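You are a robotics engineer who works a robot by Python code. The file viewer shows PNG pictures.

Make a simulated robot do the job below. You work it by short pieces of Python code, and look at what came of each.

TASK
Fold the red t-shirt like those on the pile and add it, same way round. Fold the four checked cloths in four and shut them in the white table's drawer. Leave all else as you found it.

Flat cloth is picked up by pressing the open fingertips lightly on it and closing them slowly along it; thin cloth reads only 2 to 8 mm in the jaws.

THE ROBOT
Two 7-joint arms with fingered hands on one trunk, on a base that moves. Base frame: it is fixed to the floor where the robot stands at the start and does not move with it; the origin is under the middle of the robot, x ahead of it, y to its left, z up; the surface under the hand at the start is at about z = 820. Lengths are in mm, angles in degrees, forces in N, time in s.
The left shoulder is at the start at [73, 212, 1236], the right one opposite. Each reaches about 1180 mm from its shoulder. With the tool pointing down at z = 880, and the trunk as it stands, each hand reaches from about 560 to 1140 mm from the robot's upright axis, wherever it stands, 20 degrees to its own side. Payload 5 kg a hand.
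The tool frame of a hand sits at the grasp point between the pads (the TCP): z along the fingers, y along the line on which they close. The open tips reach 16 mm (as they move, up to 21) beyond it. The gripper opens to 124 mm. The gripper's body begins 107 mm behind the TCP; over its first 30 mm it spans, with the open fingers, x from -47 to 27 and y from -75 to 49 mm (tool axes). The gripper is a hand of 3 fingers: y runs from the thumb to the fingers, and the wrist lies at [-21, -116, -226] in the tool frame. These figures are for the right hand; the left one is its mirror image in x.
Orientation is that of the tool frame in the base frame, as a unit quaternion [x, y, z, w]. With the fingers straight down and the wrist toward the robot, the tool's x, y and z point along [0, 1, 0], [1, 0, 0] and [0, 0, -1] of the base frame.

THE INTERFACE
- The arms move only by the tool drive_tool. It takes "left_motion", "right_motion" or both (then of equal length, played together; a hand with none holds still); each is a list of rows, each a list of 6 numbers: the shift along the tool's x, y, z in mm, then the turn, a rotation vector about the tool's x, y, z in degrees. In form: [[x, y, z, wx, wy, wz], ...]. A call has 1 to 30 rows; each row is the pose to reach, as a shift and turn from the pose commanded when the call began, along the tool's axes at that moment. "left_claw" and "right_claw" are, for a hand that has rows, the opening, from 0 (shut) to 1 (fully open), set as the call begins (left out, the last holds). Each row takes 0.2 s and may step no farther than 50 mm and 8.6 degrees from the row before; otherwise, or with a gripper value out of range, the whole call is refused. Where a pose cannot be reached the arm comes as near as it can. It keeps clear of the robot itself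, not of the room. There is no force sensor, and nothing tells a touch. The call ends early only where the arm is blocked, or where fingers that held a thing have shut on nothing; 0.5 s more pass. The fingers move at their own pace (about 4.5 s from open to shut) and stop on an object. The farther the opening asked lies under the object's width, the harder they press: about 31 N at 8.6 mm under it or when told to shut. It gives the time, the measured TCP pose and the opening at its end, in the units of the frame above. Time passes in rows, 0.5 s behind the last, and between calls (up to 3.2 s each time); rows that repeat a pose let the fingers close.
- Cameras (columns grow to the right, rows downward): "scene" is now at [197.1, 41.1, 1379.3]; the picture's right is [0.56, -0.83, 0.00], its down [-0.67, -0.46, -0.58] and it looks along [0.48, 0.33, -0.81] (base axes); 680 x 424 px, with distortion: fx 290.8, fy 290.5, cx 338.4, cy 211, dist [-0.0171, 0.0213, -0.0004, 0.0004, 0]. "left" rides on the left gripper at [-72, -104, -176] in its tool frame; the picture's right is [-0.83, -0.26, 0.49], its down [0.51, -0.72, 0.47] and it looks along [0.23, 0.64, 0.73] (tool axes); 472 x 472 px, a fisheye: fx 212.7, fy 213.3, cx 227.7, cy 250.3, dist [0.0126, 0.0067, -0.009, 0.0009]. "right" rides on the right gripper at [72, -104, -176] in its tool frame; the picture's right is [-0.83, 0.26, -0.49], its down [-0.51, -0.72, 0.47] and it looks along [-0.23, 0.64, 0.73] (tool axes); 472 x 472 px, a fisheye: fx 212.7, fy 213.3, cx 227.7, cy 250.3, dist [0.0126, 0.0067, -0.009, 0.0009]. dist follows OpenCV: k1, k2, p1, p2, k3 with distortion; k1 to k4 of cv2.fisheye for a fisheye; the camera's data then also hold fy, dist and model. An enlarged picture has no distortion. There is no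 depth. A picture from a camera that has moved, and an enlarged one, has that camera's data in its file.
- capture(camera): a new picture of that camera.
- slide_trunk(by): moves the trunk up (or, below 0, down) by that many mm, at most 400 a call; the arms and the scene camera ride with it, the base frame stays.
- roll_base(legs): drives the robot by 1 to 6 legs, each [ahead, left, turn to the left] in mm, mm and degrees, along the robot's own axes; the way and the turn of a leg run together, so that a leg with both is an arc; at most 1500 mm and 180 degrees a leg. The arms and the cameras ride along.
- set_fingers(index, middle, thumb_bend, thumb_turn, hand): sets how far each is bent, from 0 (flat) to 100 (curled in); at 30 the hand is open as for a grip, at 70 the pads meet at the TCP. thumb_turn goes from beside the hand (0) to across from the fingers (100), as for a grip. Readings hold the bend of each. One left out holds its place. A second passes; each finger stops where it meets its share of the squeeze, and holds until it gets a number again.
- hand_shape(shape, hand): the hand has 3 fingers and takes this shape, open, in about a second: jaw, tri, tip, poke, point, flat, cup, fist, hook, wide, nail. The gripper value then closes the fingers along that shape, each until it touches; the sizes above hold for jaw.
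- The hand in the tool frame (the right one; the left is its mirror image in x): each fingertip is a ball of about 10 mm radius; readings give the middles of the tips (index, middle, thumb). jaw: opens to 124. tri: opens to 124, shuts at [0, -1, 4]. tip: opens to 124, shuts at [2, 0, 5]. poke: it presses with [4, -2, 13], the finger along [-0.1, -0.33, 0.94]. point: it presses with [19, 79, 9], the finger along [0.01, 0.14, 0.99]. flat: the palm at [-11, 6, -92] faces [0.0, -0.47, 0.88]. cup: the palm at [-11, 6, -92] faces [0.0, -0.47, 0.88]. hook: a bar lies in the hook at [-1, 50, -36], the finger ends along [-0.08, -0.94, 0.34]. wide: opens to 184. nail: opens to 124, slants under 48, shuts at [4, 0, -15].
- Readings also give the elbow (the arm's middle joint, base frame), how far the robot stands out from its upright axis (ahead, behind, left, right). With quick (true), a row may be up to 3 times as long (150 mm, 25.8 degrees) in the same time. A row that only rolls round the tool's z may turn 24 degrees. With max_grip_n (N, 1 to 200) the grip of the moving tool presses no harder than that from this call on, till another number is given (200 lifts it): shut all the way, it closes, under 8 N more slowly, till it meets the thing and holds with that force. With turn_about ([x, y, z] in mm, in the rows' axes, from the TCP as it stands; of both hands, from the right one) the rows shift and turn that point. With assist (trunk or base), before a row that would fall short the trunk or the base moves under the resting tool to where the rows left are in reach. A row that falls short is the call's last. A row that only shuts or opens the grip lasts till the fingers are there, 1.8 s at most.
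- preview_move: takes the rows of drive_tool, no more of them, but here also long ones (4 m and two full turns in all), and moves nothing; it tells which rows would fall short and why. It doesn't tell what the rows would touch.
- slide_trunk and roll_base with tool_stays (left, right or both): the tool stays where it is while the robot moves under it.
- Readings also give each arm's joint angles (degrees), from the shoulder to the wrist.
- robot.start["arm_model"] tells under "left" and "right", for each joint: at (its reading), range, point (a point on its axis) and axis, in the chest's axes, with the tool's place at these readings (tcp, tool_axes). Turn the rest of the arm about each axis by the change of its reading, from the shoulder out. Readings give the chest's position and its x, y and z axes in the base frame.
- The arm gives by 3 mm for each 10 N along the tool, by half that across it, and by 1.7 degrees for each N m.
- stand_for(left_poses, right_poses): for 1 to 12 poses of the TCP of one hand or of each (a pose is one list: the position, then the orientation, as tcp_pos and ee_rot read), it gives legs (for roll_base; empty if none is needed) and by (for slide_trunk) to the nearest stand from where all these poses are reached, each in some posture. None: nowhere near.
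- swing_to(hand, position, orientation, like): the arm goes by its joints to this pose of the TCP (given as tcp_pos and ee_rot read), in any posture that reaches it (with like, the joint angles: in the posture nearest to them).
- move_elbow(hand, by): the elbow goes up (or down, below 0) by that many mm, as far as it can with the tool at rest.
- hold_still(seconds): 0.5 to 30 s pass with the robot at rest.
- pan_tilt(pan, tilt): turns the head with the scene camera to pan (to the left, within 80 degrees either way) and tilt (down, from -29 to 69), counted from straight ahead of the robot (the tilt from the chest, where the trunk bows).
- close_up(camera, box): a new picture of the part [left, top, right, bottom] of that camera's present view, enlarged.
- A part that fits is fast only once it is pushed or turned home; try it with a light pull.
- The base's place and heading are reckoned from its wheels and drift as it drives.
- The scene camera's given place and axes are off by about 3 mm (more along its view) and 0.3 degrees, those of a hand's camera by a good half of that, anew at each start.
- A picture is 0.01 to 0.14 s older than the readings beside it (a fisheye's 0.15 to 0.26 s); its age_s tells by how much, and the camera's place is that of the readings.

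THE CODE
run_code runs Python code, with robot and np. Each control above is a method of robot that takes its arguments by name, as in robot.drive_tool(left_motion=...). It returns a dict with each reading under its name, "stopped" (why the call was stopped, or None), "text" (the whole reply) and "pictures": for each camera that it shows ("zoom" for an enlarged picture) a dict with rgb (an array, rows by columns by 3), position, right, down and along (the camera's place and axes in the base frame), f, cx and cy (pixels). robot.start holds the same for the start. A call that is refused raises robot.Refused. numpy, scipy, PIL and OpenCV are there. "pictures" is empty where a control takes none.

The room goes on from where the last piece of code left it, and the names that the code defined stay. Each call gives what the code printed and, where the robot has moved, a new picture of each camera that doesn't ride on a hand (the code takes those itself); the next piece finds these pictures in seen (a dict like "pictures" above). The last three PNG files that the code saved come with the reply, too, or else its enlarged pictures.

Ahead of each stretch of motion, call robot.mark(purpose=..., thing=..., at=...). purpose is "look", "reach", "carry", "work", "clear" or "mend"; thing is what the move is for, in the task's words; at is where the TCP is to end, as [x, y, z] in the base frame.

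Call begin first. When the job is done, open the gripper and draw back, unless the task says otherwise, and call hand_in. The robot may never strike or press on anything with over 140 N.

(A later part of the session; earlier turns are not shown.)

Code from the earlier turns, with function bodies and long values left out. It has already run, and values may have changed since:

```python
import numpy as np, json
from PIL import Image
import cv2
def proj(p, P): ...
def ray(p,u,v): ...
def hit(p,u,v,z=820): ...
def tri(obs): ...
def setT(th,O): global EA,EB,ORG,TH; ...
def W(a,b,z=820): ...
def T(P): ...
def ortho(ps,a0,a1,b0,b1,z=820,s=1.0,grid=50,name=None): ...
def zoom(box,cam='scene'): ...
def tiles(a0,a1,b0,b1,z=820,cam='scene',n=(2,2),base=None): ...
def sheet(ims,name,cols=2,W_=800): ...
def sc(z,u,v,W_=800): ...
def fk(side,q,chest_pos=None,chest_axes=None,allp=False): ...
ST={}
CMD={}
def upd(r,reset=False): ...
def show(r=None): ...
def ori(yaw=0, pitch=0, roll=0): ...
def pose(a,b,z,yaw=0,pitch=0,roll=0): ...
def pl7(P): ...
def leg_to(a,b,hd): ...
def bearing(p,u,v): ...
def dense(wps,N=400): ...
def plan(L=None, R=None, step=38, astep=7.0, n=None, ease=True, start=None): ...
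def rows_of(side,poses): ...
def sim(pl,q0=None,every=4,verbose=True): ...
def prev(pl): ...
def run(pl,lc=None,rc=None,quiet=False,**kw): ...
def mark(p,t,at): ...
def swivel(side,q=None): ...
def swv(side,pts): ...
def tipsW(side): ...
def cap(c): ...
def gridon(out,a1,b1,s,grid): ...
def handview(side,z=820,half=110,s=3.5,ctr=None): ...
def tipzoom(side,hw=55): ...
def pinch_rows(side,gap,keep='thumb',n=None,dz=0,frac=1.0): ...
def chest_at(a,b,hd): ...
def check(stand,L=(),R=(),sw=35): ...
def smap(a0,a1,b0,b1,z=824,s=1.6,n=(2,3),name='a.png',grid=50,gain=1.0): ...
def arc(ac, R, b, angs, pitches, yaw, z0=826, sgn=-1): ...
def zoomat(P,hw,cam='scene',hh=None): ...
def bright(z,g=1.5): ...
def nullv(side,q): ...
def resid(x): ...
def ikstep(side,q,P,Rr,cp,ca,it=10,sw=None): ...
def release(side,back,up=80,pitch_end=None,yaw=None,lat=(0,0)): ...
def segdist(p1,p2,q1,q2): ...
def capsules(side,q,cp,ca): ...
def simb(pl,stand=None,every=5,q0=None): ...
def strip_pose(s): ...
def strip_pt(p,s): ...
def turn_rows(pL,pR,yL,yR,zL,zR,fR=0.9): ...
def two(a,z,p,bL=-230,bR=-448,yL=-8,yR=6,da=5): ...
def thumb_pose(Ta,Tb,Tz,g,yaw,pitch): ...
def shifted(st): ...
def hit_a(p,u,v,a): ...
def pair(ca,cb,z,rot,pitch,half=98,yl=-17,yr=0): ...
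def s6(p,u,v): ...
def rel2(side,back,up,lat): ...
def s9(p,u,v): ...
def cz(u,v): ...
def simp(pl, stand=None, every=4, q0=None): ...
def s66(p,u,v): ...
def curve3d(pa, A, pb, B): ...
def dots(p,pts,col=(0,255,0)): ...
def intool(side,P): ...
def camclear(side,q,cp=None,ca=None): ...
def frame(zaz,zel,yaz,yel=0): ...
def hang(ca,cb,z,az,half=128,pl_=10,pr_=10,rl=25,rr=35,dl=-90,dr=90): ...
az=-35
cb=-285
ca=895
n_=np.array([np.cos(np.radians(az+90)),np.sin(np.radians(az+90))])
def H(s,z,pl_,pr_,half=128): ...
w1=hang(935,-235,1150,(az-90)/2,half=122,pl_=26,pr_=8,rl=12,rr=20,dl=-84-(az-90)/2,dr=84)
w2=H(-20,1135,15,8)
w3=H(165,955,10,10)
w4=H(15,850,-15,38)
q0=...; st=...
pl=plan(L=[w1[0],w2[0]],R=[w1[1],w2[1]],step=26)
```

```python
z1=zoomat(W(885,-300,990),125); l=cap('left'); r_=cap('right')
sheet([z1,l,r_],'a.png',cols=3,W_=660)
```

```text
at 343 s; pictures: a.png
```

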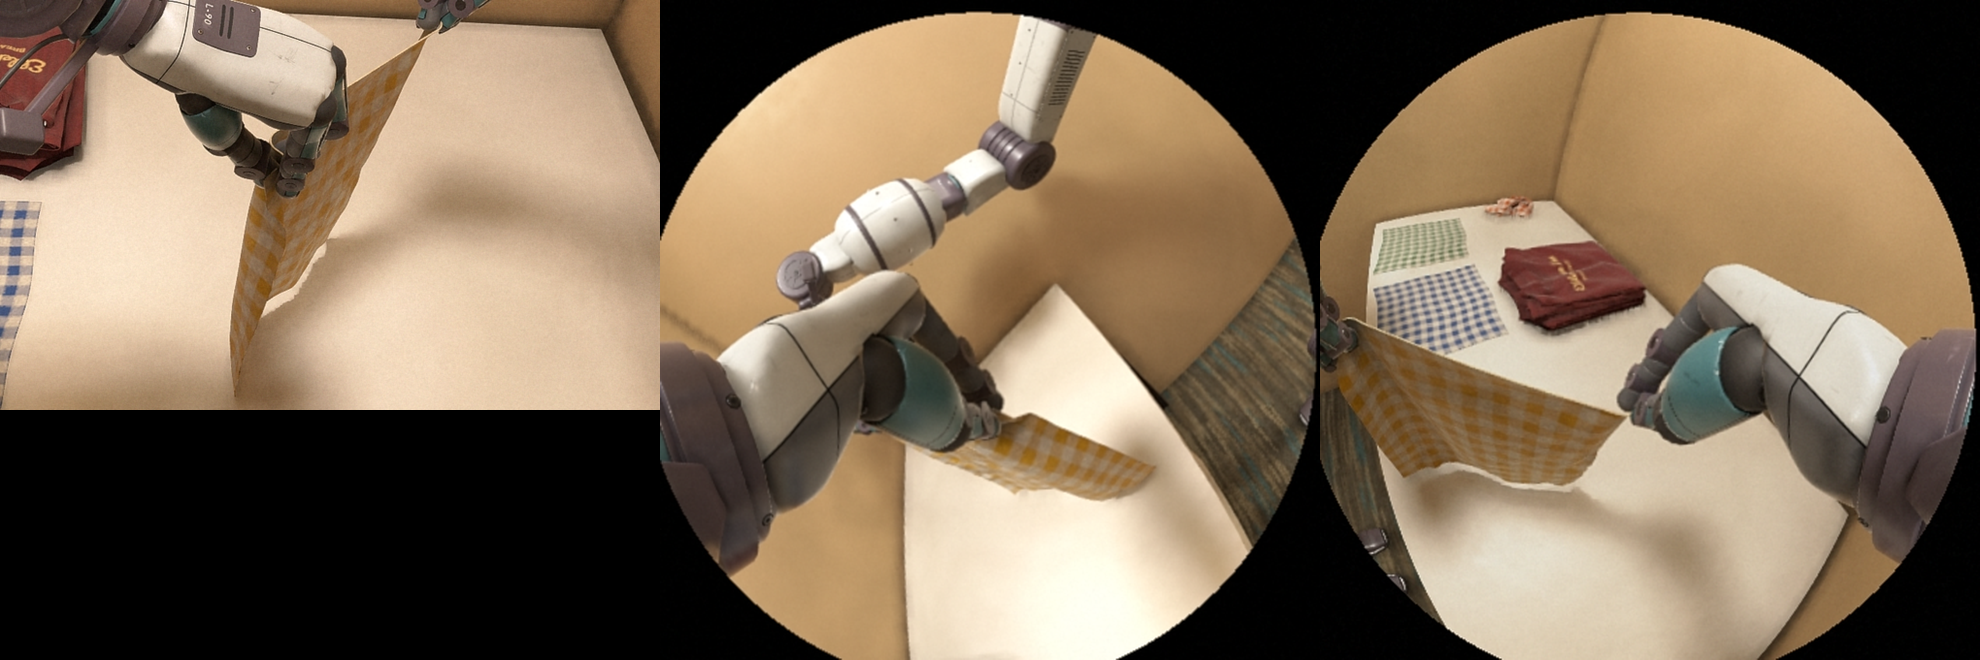

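```python
ws=[H(15,1103,14,8),H(72,1060,13,9),H(182,958,10,10)]
pl=plan(L=[w[0] for w in ws],R=[w[1] for w in ws],step=30)
mark('work','yellow checked cloth',ws[-1][1])
r=run(pl)
ps=smap(700,1160,-460,20,z=822,s=2.0,n=(2,2),name='a.png',grid=50)
l=cap('left'); r_=cap('right'); sheet([l,r_],'b.png',cols=2,W_=700)
```

```text
left tcp [894.9 -61.8 957.7] err [ 0.3  0.7 -0.3] rot err [-0.2 -0.3 -0.3] gap 0.0 elb [ 534.  393. 1221.] q [70.2, 50.1, -77.9, 99.2, 102.0, -40.8, -66.0]
    tips [[-10.0, 7.7, 5.7], [15.7, 2.6, 5.0], [-0.4, -7.6, 3.4]] bend [67.0, 71.0, 70.0, 100.0]
right tcp [1104.4 -208.9  957.9] err [ 0.2  0.5 -0.1] rot err [ 0.2 -0.   0. ] gap 0.0 elb [ 622. -509. 1105.] q [59.5, 18.8, -37.6, 62.6, 68.0, -59.0, -19.3]
    tips [[9.3, 5.2, 5.1], [-17.9, 0.4, 3.8], [-5.0, -0.4, 2.0]] bend [70.0, 72.0, 70.0, 100.0]
t 346.0 base [ 233. -165.] 0.3 out [930.0, 260.0, 640.0, 440.0] chest [ 223. -168. 1376.] trunk [-556.0, 7.0] head [4.9, 55.9]
at 346 s; pictures: scene, a.png, b.png
```

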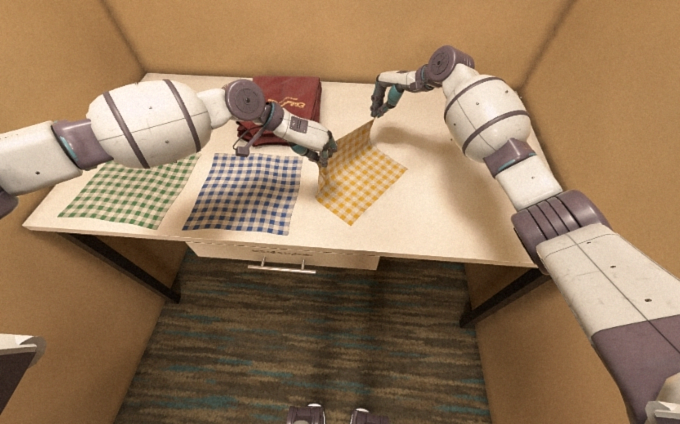

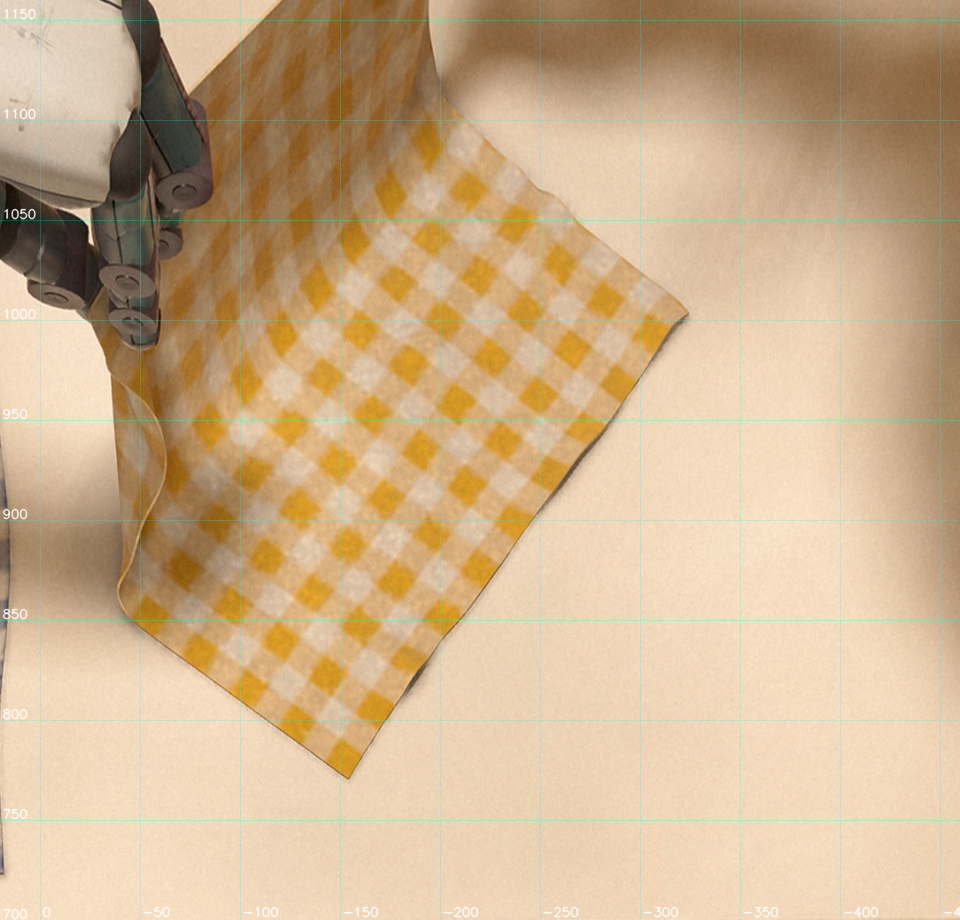

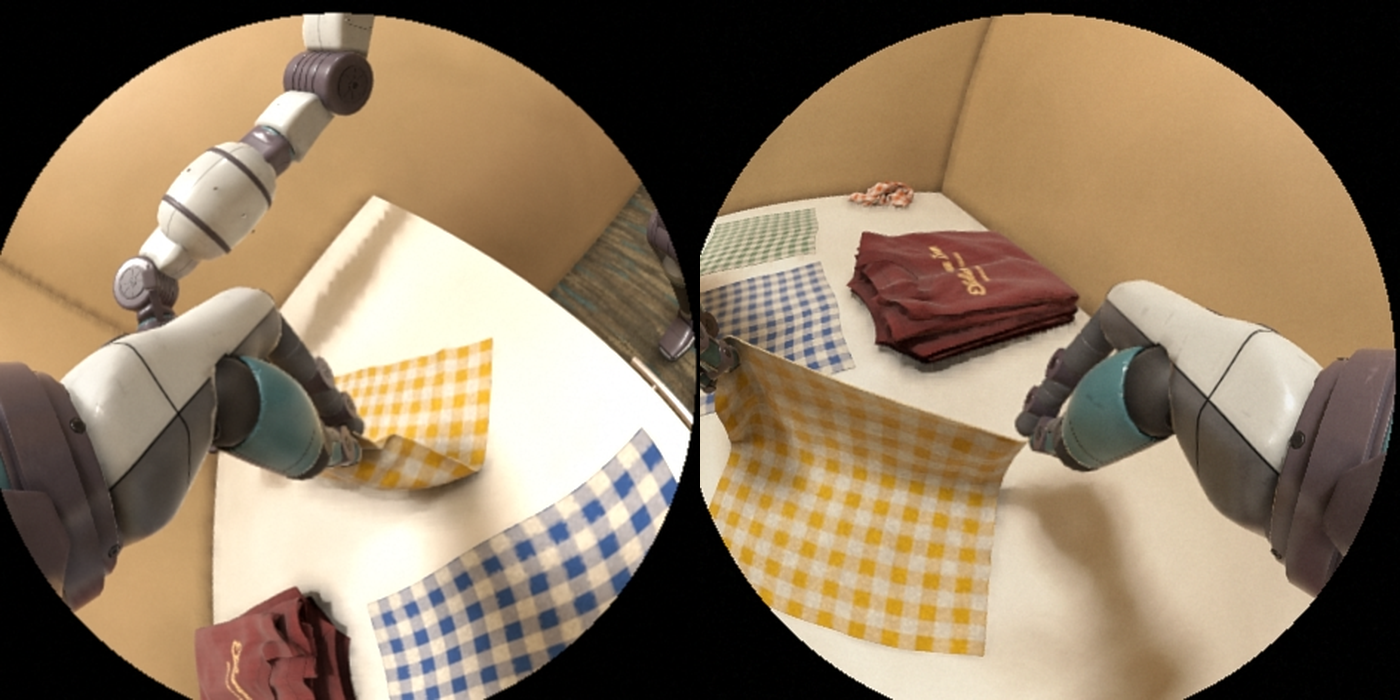

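```python
e_=np.array([np.cos(np.radians(az)),np.sin(np.radians(az))])
def HP(s,e,z,yaw,pitch,roll): 
    p=np.array([ca,cb])+s*n_+e*e_; return pose(p[0],p[1],z,yaw,pitch,roll)
Lw=[HP(150,-138,947,-99,4,17),HP(104,-150,912,-111,-6,14),HP(70,-156,874,-118,-13,12),HP(58,-157,851,-120,-15,12)]
Rw=[HP(150,118,947,42,16,14),HP(102,108,912,42,27,14),HP(64,103,876,42,35,12),HP(50,103,856,42,38,12)]
pl=plan(L=Lw,R=Rw,step=22)
print([round(np.linalg.norm(a[0]-b[0])) for a,b in zip(pl['left'],pl['right'])])
q=simp(pl); print({k:camclear(k,q[k]) for k in q}); q=simb(pl,every=0); print({k:camclear(k,q[k]) for k in q}); prev(pl)
```

```text
[256, 256, 256, 256, 257, 257, 258, 258, 259, 259, 260, 260, 260]
left plain: elbow end [ 611.  300. 1207.] b range 300.0 390.0 z min 1207.0 q [ 75.  36. -93. 102.  79. -55. -59.] e 0.0
right plain: elbow end [ 432. -574.  976.] b range -583.0 -516.0 z min 976.0 q [ 29.  26. -20.  79.  92. -35. -53.] e 0.0
{'left': (95, 49), 'right': (105, 16)}
arms apart 163 max ik err 0.0 b range -700 403
{'left': (66, 83), 'right': (106, 3)}
preview: every row is in reach
at 346 s; pictures: scene
```

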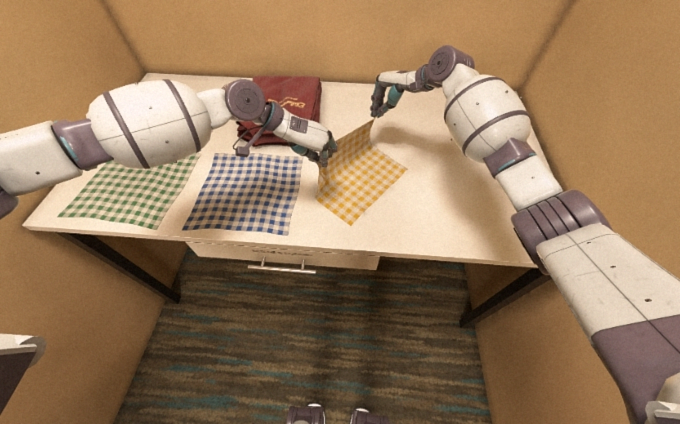

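```python
mark('work','yellow checked cloth',Rw[-1])
r=run(pl)
ps=smap(700,1160,-460,20,z=826,s=2.0,n=(2,2),name='a.png',grid=50)
sheet([tipzoom('left',90),tipzoom('right',90)],'b.png',cols=2,W_=700)
```

```text
left tcp [ 800.2 -147.5  850.8] err [ 0.5 -0.  -0.2] rot err [ 0.1  0.1 -0.2] gap 0.0 elb [ 611.  301. 1207.] q [75.0, 36.0, -93.5, 101.9, 79.3, -54.9, -58.7]
    tips [[-10.0, 7.7, 5.7], [15.7, 2.6, 5.0], [-0.4, -7.6, 3.4]] bend [67.0, 71.0, 70.0, 100.0]
right tcp [1008.4 -302.8  855.8] err [ 0.3  0.3 -0.2] rot err [-0.3 -0.  -0.2] gap 0.0 elb [ 432. -574.  976.] q [29.0, 25.9, -20.3, 79.0, 92.7, -35.1, -54.0]
    tips [[9.3, 5.2, 5.1], [-17.9, 0.4, 3.8], [-5.0, -0.4, 2.0]] bend [70.0, 72.0, 70.0, 100.0]
t 349.1 base [ 233. -165.] 0.3 out [820.0, 260.0, 540.0, 500.0] chest [ 224. -168. 1376.] trunk [-556.0, 7.0] head [4.9, 55.9]
at 349 s; pictures: scene, a.png, b.png
```

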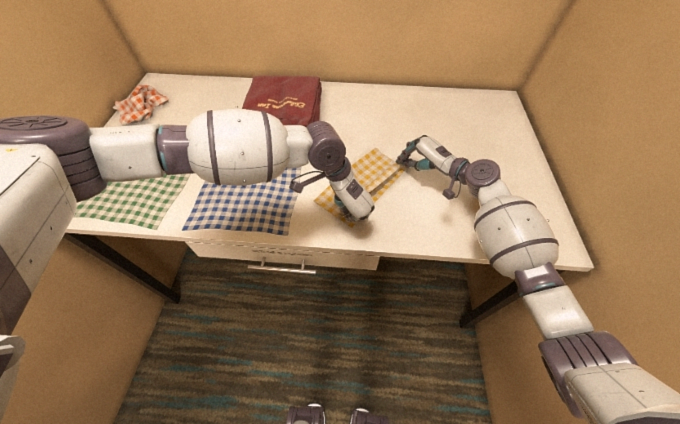

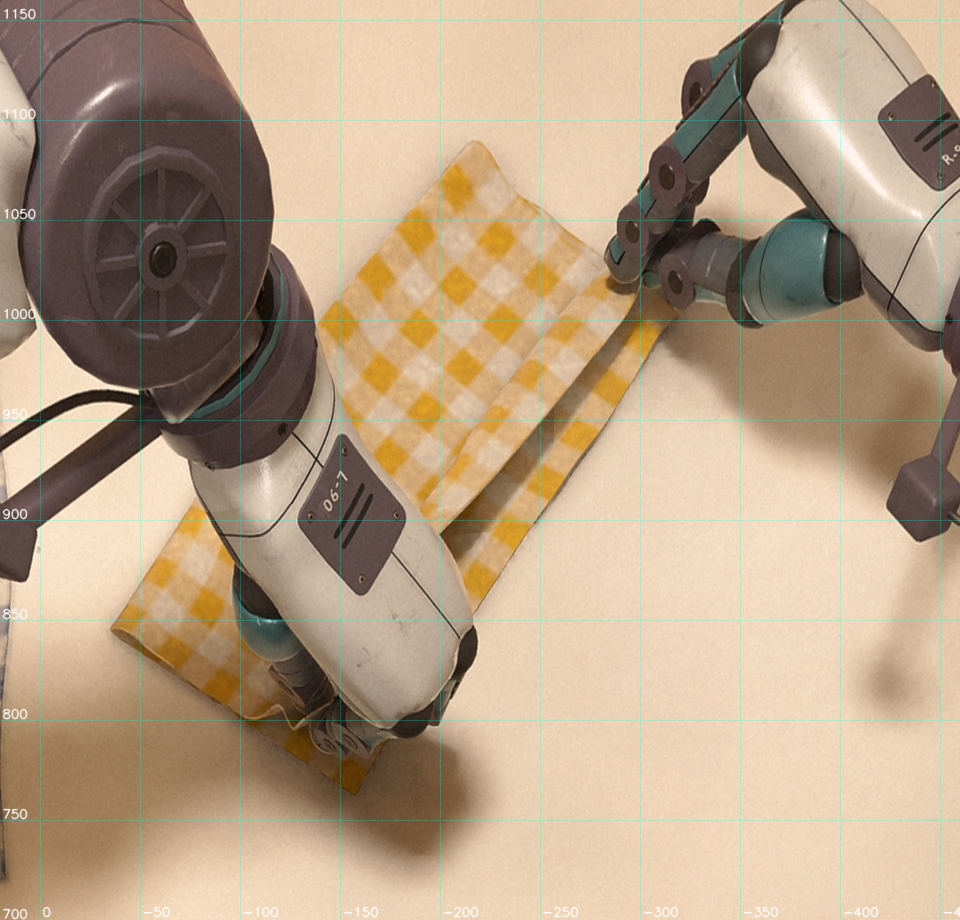

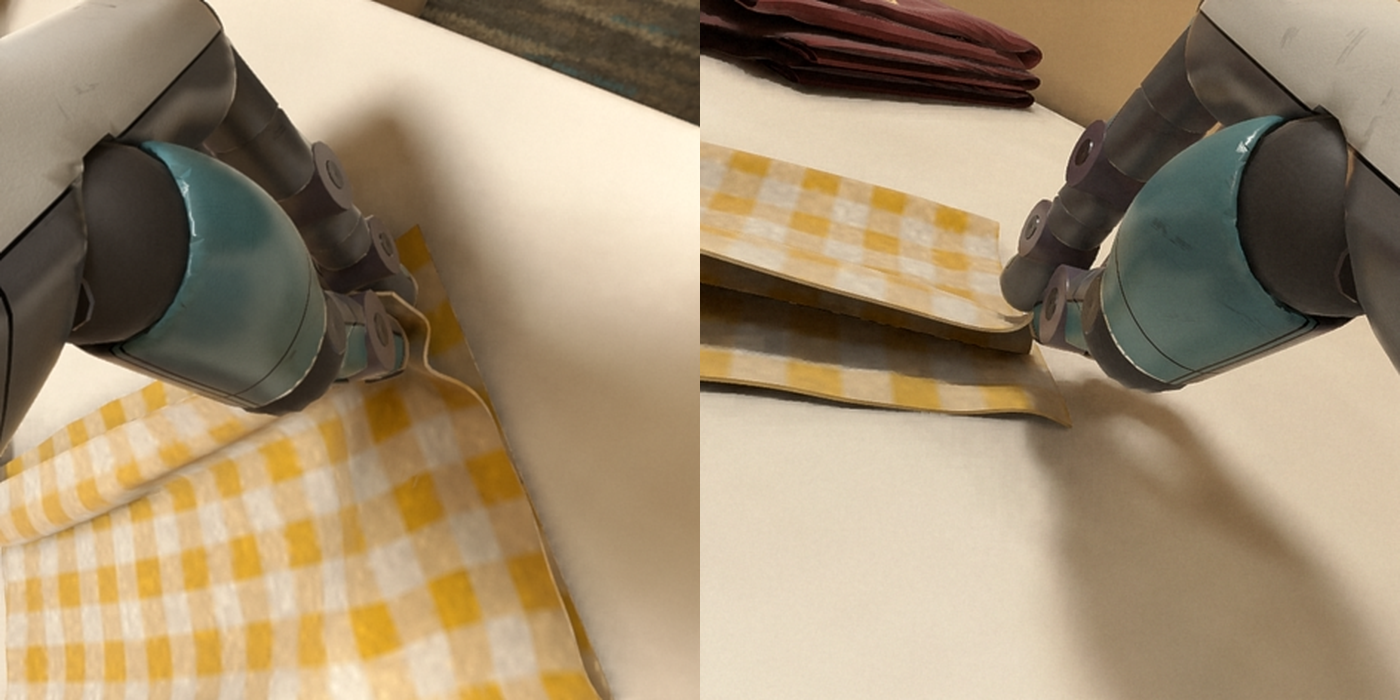

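```python
def off(side,prof,dvec):
    p,Rr=CMD[side]; return [(p+W(dvec[0]*h,dvec[1]*h,0)+np.array([0,0,u]),Rr) for h,u in prof]
pl={'left':off('left',[(4,1),(7,2),(9,4),(10,9),(12,17),(13,30),(14,48),(14,68),(14,84),(14,92)],-n_),
    'right':off('right',[(4,2),(7,4),(10,6),(15,8),(24,11),(36,18),(48,32),(58,54),(64,74),(66,84)],-n_)}
mark('clear','yellow checked cloth',pl['right'][-1])
r=run(pl,lc=0.385,rc=0.385)
ps=smap(700,1160,-460,20,z=826,s=2.0,n=(2,2),name='a.png',grid=50)
sheet([tipzoom('left',110),zoomat(W(930,-200,825),100,'right')],'b.png',cols=2,W_=800)
```

```text
left tcp [ 791.9 -158.6  942.9] err [ 0.3  0.3 -0.1] rot err [ 0.   0.1 -0.2] gap 47.5 elb [ 622.  309. 1248.] q [80.6, 37.1, -90.7, 108.5, 82.5, -60.5, -53.5]
    tips [[-8.7, 33.0, 4.8], [15.6, 34.1, 5.5], [0.6, -34.1, 3.7]] bend [55.0, 54.0, 55.0, 100.0]
right tcp [ 970.7 -356.6  939.6] err [ 0.5  0.5 -0.4] rot err [-0.1  0.1 -0.3] gap 47.1 elb [ 399. -648. 1007.] q [26.0, 35.9, -18.3, 92.0, 90.9, -36.0, -41.4]
    tips [[8.6, 34.1, 4.9], [-16.0, 33.8, 4.4], [-1.0, -35.2, 4.6]] bend [54.0, 55.0, 55.0, 100.0]
t 351.8 base [ 233. -165.] 0.3 out [800.0, 260.0, 550.0, 580.0] chest [ 224. -167. 1376.] trunk [-556.0, 7.0] head [4.9, 55.9]
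at 352 s; pictures: scene, a.png, b.png
```

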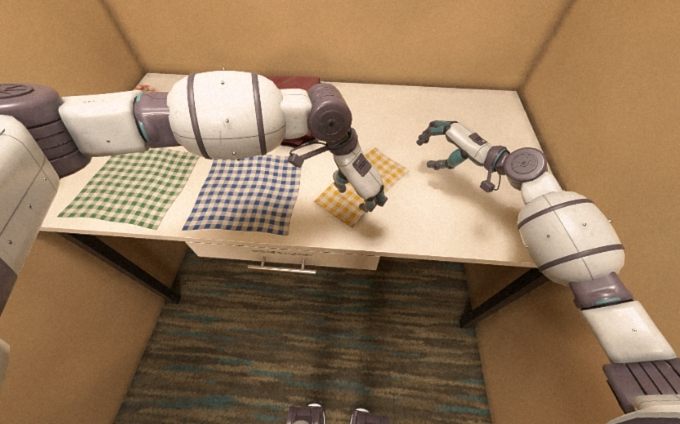

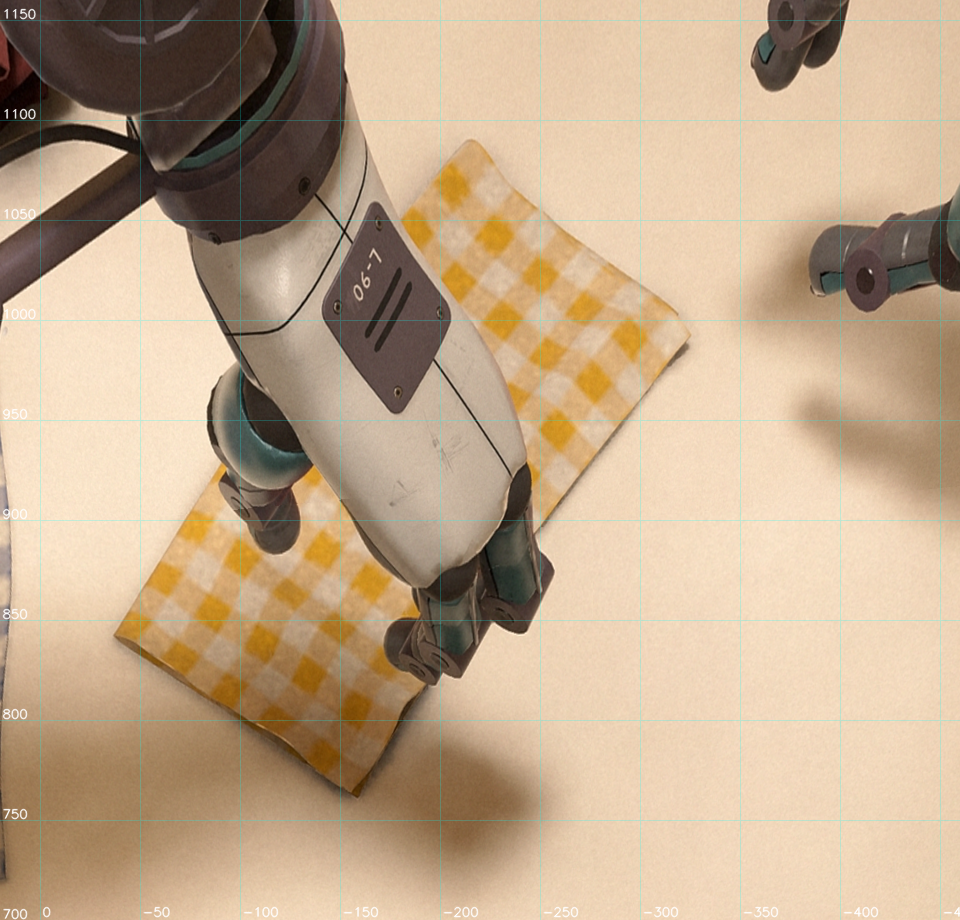

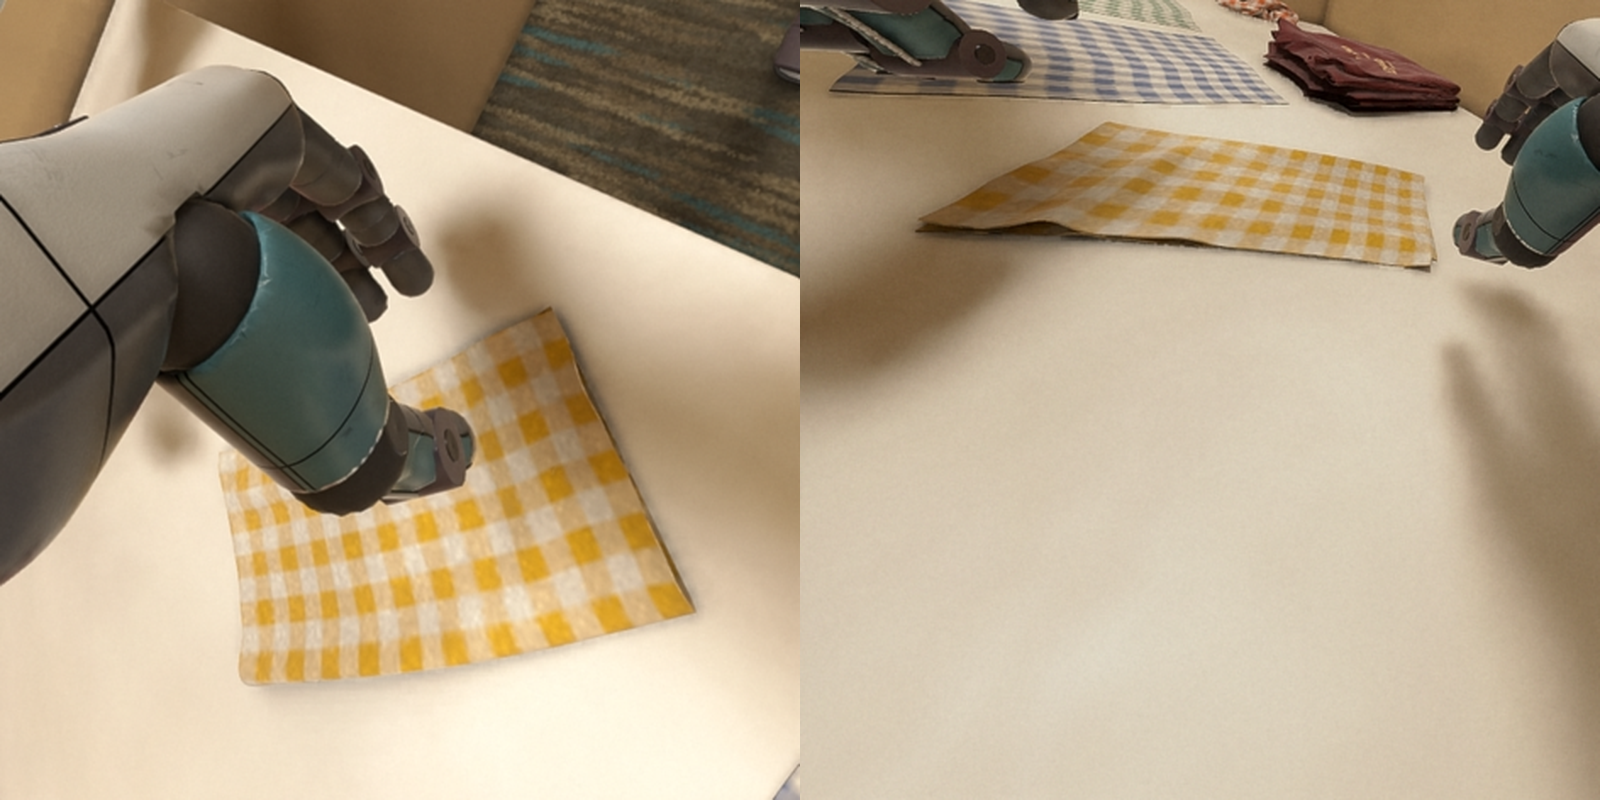

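```python
ps=smap(660,1100,-40,760,z=822,s=2.0,n=(2,3),name='a.png',grid=50)
```

```text
at 352 s; pictures: a.png
```

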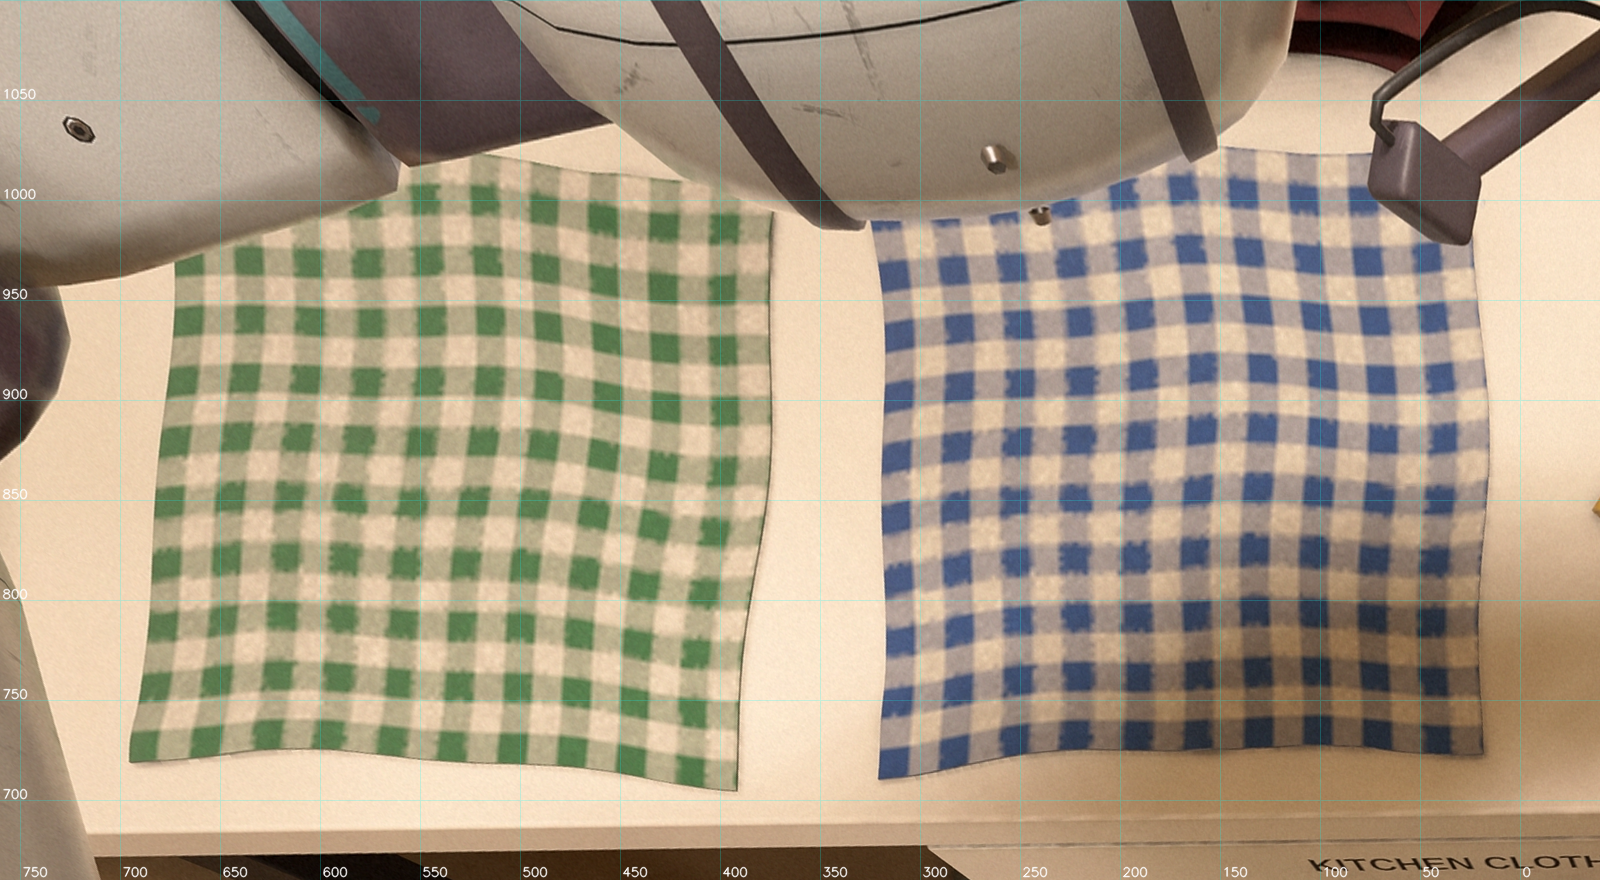

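```python
zh=zoomat(W(660,30,735),60); 
p=cap('scene'); Image.fromarray(bright(zh,1.3)).resize((1360,846),Image.LANCZOS).save('a.png')
x,y,h=ST['robot x, y, heading']; B=T([x,y,0])[:2]
for lat in (200,240,280):
  for pt in (50,70):
    ps_=[pose(B[0]+d,B[1]+lat,731,0,pt) for d in (540,480,420,360,300,250,200)]
    rows=rows_of('left',[pose(B[0]+450,B[1]+lat,950,0,pt),pose(B[0]+450,B[1]+lat,731,0,pt)]+ps_)
    r=robot.preview_move(left_motion=rows); print(lat,pt,[l for l in r['text'].split('\n') if 'fingertips' not in l])
```

```text
200 50 ["left hand would fall short: row 9 (row 9: the arm would meet the robot's body; short by 41.0 mm and 0.0 degrees; the last pose is in reach with the trunk moved by -100.0 mm; with assist the robot looks for a place from which the rows are in reach)"]
200 70 ["left hand would fall short: row 8, 9 (row 8: the arm would meet the robot's body; short by 9.0 mm and 0.0 degrees; the last pose is in reach with the trunk moved by -250.0 mm; with assist the robot looks for a place from which the rows are in reach)"]
240 50 ['every row is in reach']
240 70 ['every row is in reach']
280 50 ['every row is in reach']
280 70 ['every row is in reach']
at 352 s; pictures: scene, a.png
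```

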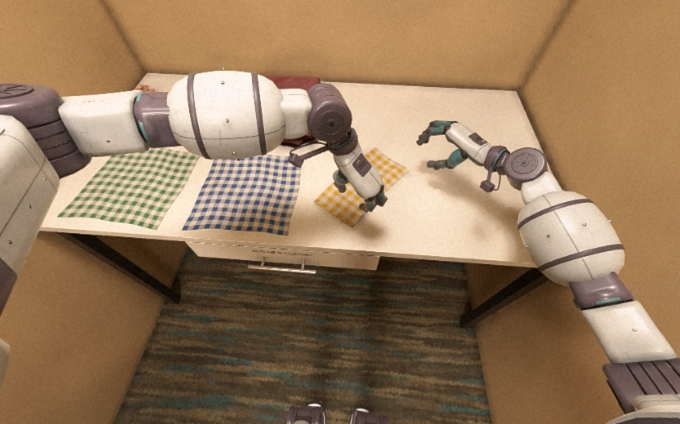

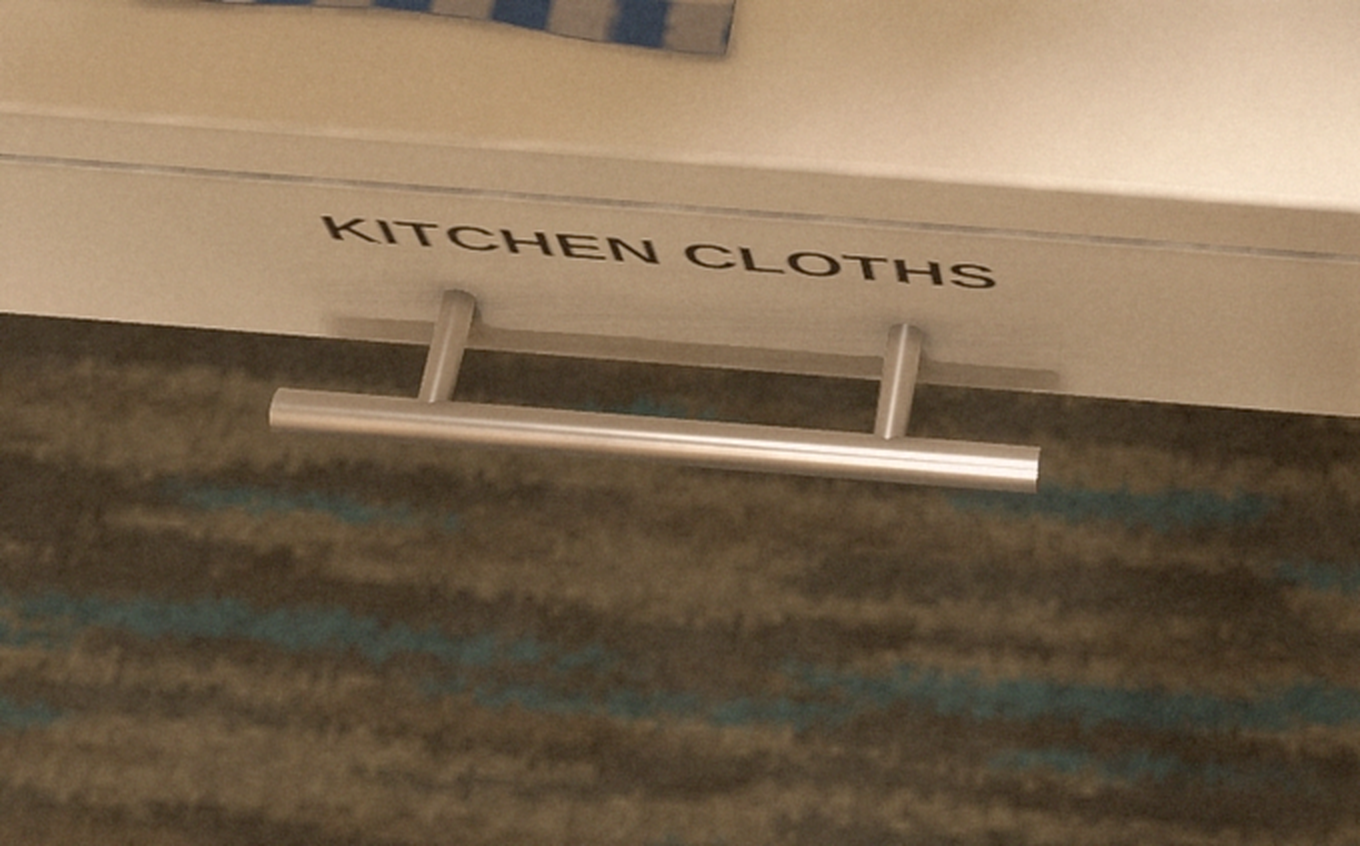

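```python
def s13(u,v): return sc(zh,u,v,1360)
e1=T(hit(*s13(100,115),z=820)); e2=T(hit(*s13(1200,203),z=820)); print('table edge',e1.round(),e2.round())
af=(e1[0]+e2[0])/2
for uv in ((460,305),(905,337),(300,176),(700,362)): print(uv,hit_a(*s13(*uv),af).round())
zb=hit_a(*s13(905,337),af)[2]
for uv in ((272,408),(1038,470),(655,440),(655,418),(655,462)): print(uv,T(hit(*s13(*uv),z=zb)).round())
```

```text
table edge [693. 168. 820.] [ 695. -102.  820.]
(460, 305) [694.  99. 723.]
(905, 337) [694. -22. 729.]
(300, 176) [694. 125. 794.]
(700, 362) [694.  38. 700.]
(272, 408) [658. 139. 729.]
(1038, 470) [660. -62. 729.]
(655, 440) [659.  38. 729.]
(655, 418) [665.  39. 729.]
(655, 462) [653.  37. 729.]
at 352 s; pictures: none, as the robot has not moved
```

```python
pre=pose(610,38,742,0,70)
mark('reach',"white table's drawer",pose(664,38,725,0,70))
r=upd(robot.roll_base(legs=[leg_to(105,-170,0)]),True); show(r)
pl=plan(L=[pose(610,-60,915,-65,15,5),pose(590,20,815,-18,52),pre],astep=7.9,step=42)
print(len(pl['left'])); q=simp(pl); simb(pl,every=5); prev(pl)
zh2=zoomat(W(660,30,735),55)
```

```text
left tcp [ 663.4 -167.8  942.6] err [0. 0. 0.] rot err [0. 0. 0.] gap 47.5 elb [ 496.  300. 1248.] q [80.6, 37.1, -90.7, 108.5, 82.5, -60.5, -53.5]
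    tips [[-8.7, 33.0, 4.8], [15.6, 34.1, 5.5], [0.6, -34.1, 3.7]] bend [55.0, 54.0, 55.0, 100.0]
right tcp [ 841.  -366.3  938.5] err [0. 0. 0.] rot err [0. 0. 0.] gap 47.1 elb [ 268. -655. 1007.] q [26.0, 35.9, -18.4, 92.0, 90.6, -36.0, -41.0]
    tips [[8.6, 34.1, 4.9], [-16.0, 33.8, 4.4], [-1.0, -35.2, 4.6]] bend [54.0, 55.0, 55.0, 100.0]
t 353.7 base [ 104. -171.] 0.1 out [800.0, 260.0, 540.0, 580.0] chest [  95. -173. 1376.] trunk [-556.0, 7.0] head [4.9, 55.9]
28
left plain: elbow end [-30.   5. 917.] b range 5.0 463.0 z min 917.0 q [-13.  -4.   7.  89. -13.  41.  11.] e 0.0
0  l tcp[ 661 -163  943] elb[ 419  258 1074] q[ 51  30 -54 109  67 -85 -59] e0 d 190
5  l tcp[ 643 -131  939] elb[ 371  315 1076] q[ 46  38 -51 114  69 -74 -50] e0 d 229
10  l tcp[616 -77 923] elb[ 274  402 1103] q[ 35  52 -47 121  68 -49 -30] e0 d 283
15  l tcp[597 -17 878] elb[ 117  429 1094] q[  3  57 -33 123  14 -13  22] e0 d 283
20  l tcp[590  22 810] elb[-26 290 989] q[-16  33 -18 111  56  18 -35] e0 d 283
25  l tcp[605  35 757] elb[ 143  352 1011] q[ 11  45 -63  95  80  68 -46] e0 d 283
27  l tcp[610  38 742] elb[140 326 989] q[ 10  41 -62  89  77  72 -44] e0 d 283
arms apart 190 max ik err 0.0 b range -725 521
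preview: every row is in reach
at 354 s; pictures: scene, 821_zoom.png
```

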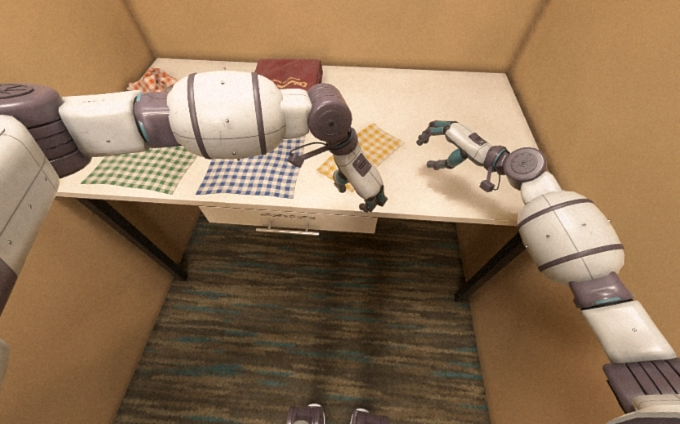

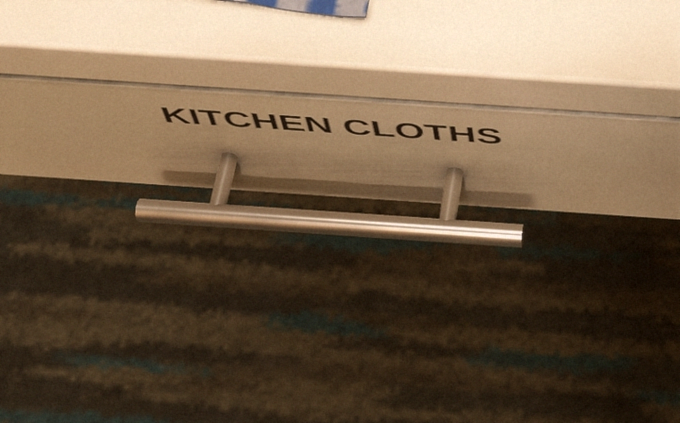

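```python
l=cap('left'); im=bright(l,1.3).copy()
for a_ in range(-1000,701,250):
    for b_ in (-818,-400,0,400,785):
        u,v=proj(l,W(a_,b_,0))
        if 0<=u<472 and 0<=v<472: cv2.circle(im,(int(u),int(v)),1,(0,255,0),-1); cv2.putText(im,str(a_),(int(u)+2,int(v)),0,0.25,(255,255,0),1)
Image.fromarray(im).resize((1180,1180),Image.LANCZOS).save('a.png')
full={'left':pl['left']+plan(L=[pose(664,38,725,0,70),pose(380,38,725,0,70)],start={'left':pre})['left']}
q=simp(full); simb({'left':full['left'][26:]},every=3,q0=simp({'left':full['left'][:26]})); prev(full)
```

```text
left plain: elbow end [-184.   -8. 1000.] b range -8.0 463.0 z min 903.0 q [-34.  -6.   9.  94. -12.  57.  11.] e 0.0
left plain: elbow end [-49.  33. 922.] b range 33.0 463.0 z min 922.0 q [-16.  -1.   5.  95. -14.  34.  15.] e 0.0
0  l tcp[607  37 749] elb[137 337 998] q[ 10  42 -61  92  78  70 -44] e0 d 283
3  l tcp[636  38 734] elb[148 312 980] q[ 11  38 -59  86  76  70 -42] e0 d 283
6  l tcp[664  38 725] elb[156 294 969] q[ 12  36 -57  82  74  67 -40] e0 d 283
9  l tcp[644  38 725] elb[149 302 973] q[ 11  37 -58  83  75  69 -40] e0 d 283
12  l tcp[567  38 725] elb[124 328 990] q[  8  41 -64  89  76  76 -43] e0 d 283
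15  l tcp[459  38 725] elb[  96  350 1008] q[  4  45 -72  93  75  87 -46] e0 d 283
18  l tcp[380  38 725] elb[  76  358 1017] q[  1  46 -78  94  73  94 -47] e0 d 283
arms apart 283 max ik err 0.0 b range -725 428
preview: every row is in reach
at 354 s; pictures: scene, a.png
```

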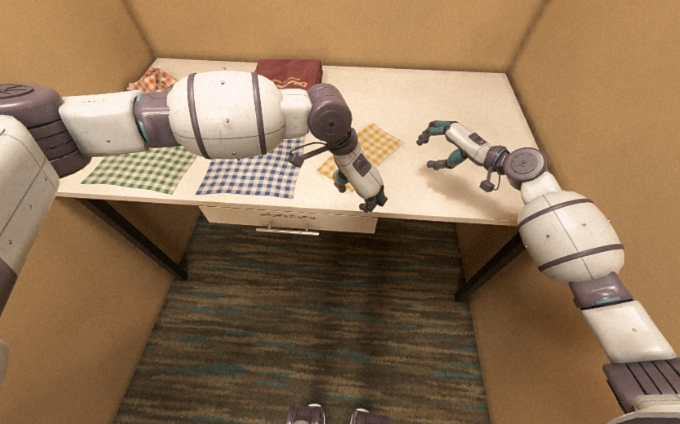

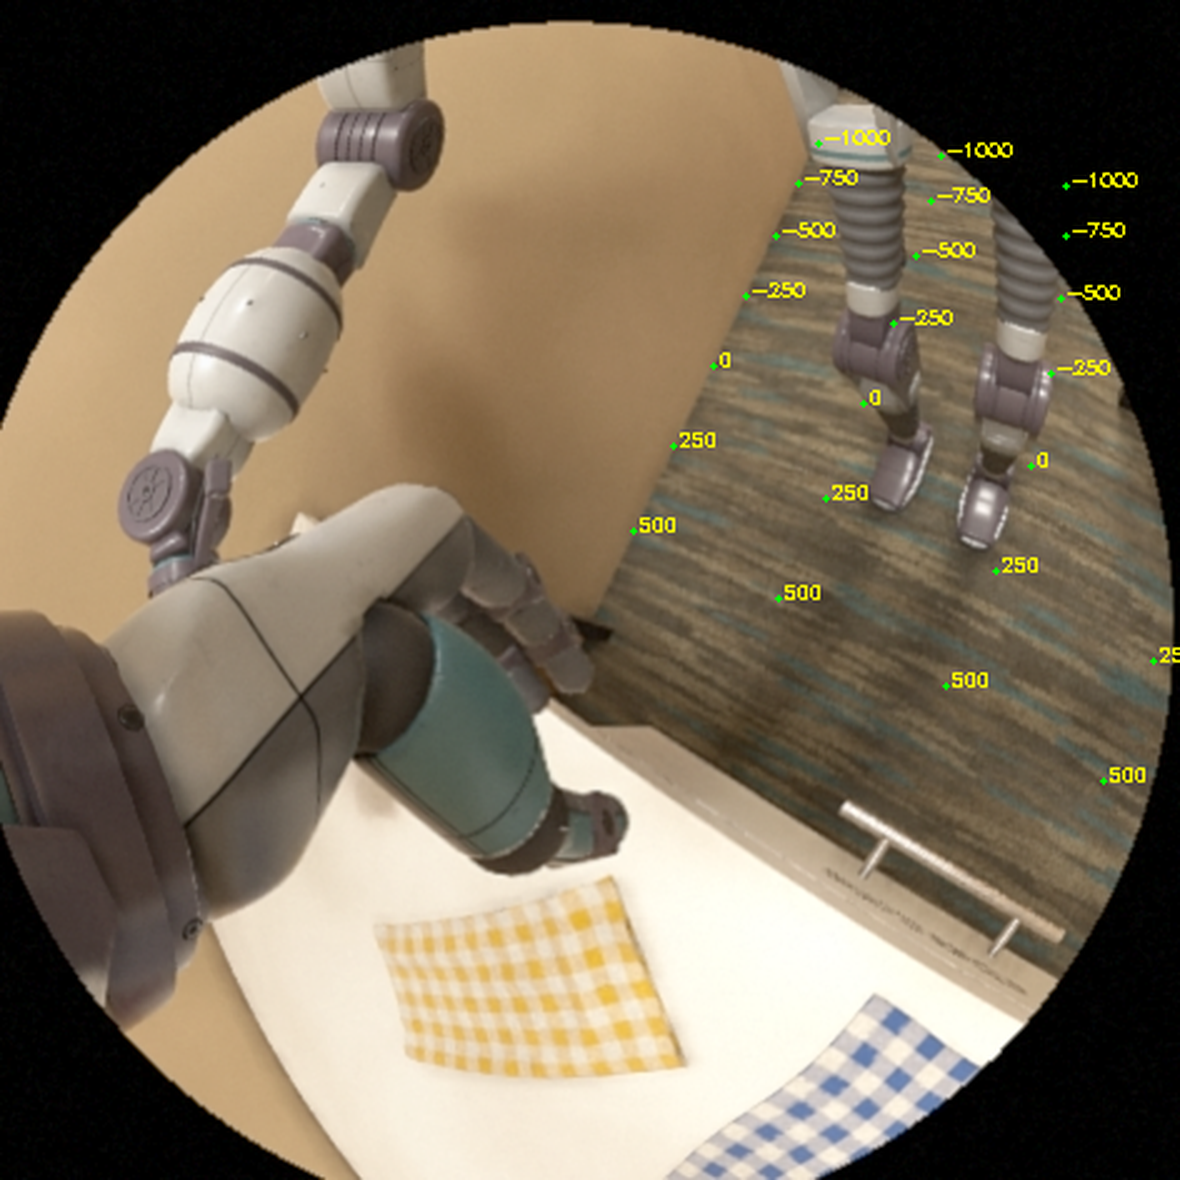

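```python
r=run(pl,lc=0.33)
zl=zoomat(W(658,38,727),85,'left'); zs=zoomat(W(650,38,735),55)
sheet([dots(zl,[W(658,b_,727) for b_ in (-62,-22,38,99,139)]),dots(zs,[W(658,b_,727) for b_ in (-62,-22,38,99,139)])],'a.png',cols=2,W_=800)
```

```text
left tcp [609.6  38.1 742. ] err [-0.4  0.1  0. ] rot err [-0.1  0.   0.2] gap 41.4 elb [-26. 126. 922.] q [-12.8, 11.3, -10.2, 89.0, 22.0, 42.4, -14.4]
    tips [[-9.1, 29.2, 4.4], [14.9, 30.2, 5.2], [-0.1, -30.9, 2.5]] bend [57.0, 57.0, 57.0, 100.0]
right tcp [ 840.6 -366.4  938.7] err [-0.4 -0.1  0.2] rot err [-0.  -0.1 -0. ] gap 47.1 elb [ 268. -655. 1007.] q [26.0, 35.9, -18.4, 92.0, 90.7, -36.0, -41.1]
    tips [[8.6, 34.1, 4.9], [-16.0, 33.8, 4.4], [-1.0, -35.2, 4.6]] bend [54.0, 55.0, 55.0, 100.0]
t 360.9 base [ 104. -171.] 0.1 out [800.0, 260.0, 370.0, 580.0] chest [  95. -173. 1376.] trunk [-556.0, 7.0] head [4.9, 55.9]
at 361 s; pictures: scene, a.png
```

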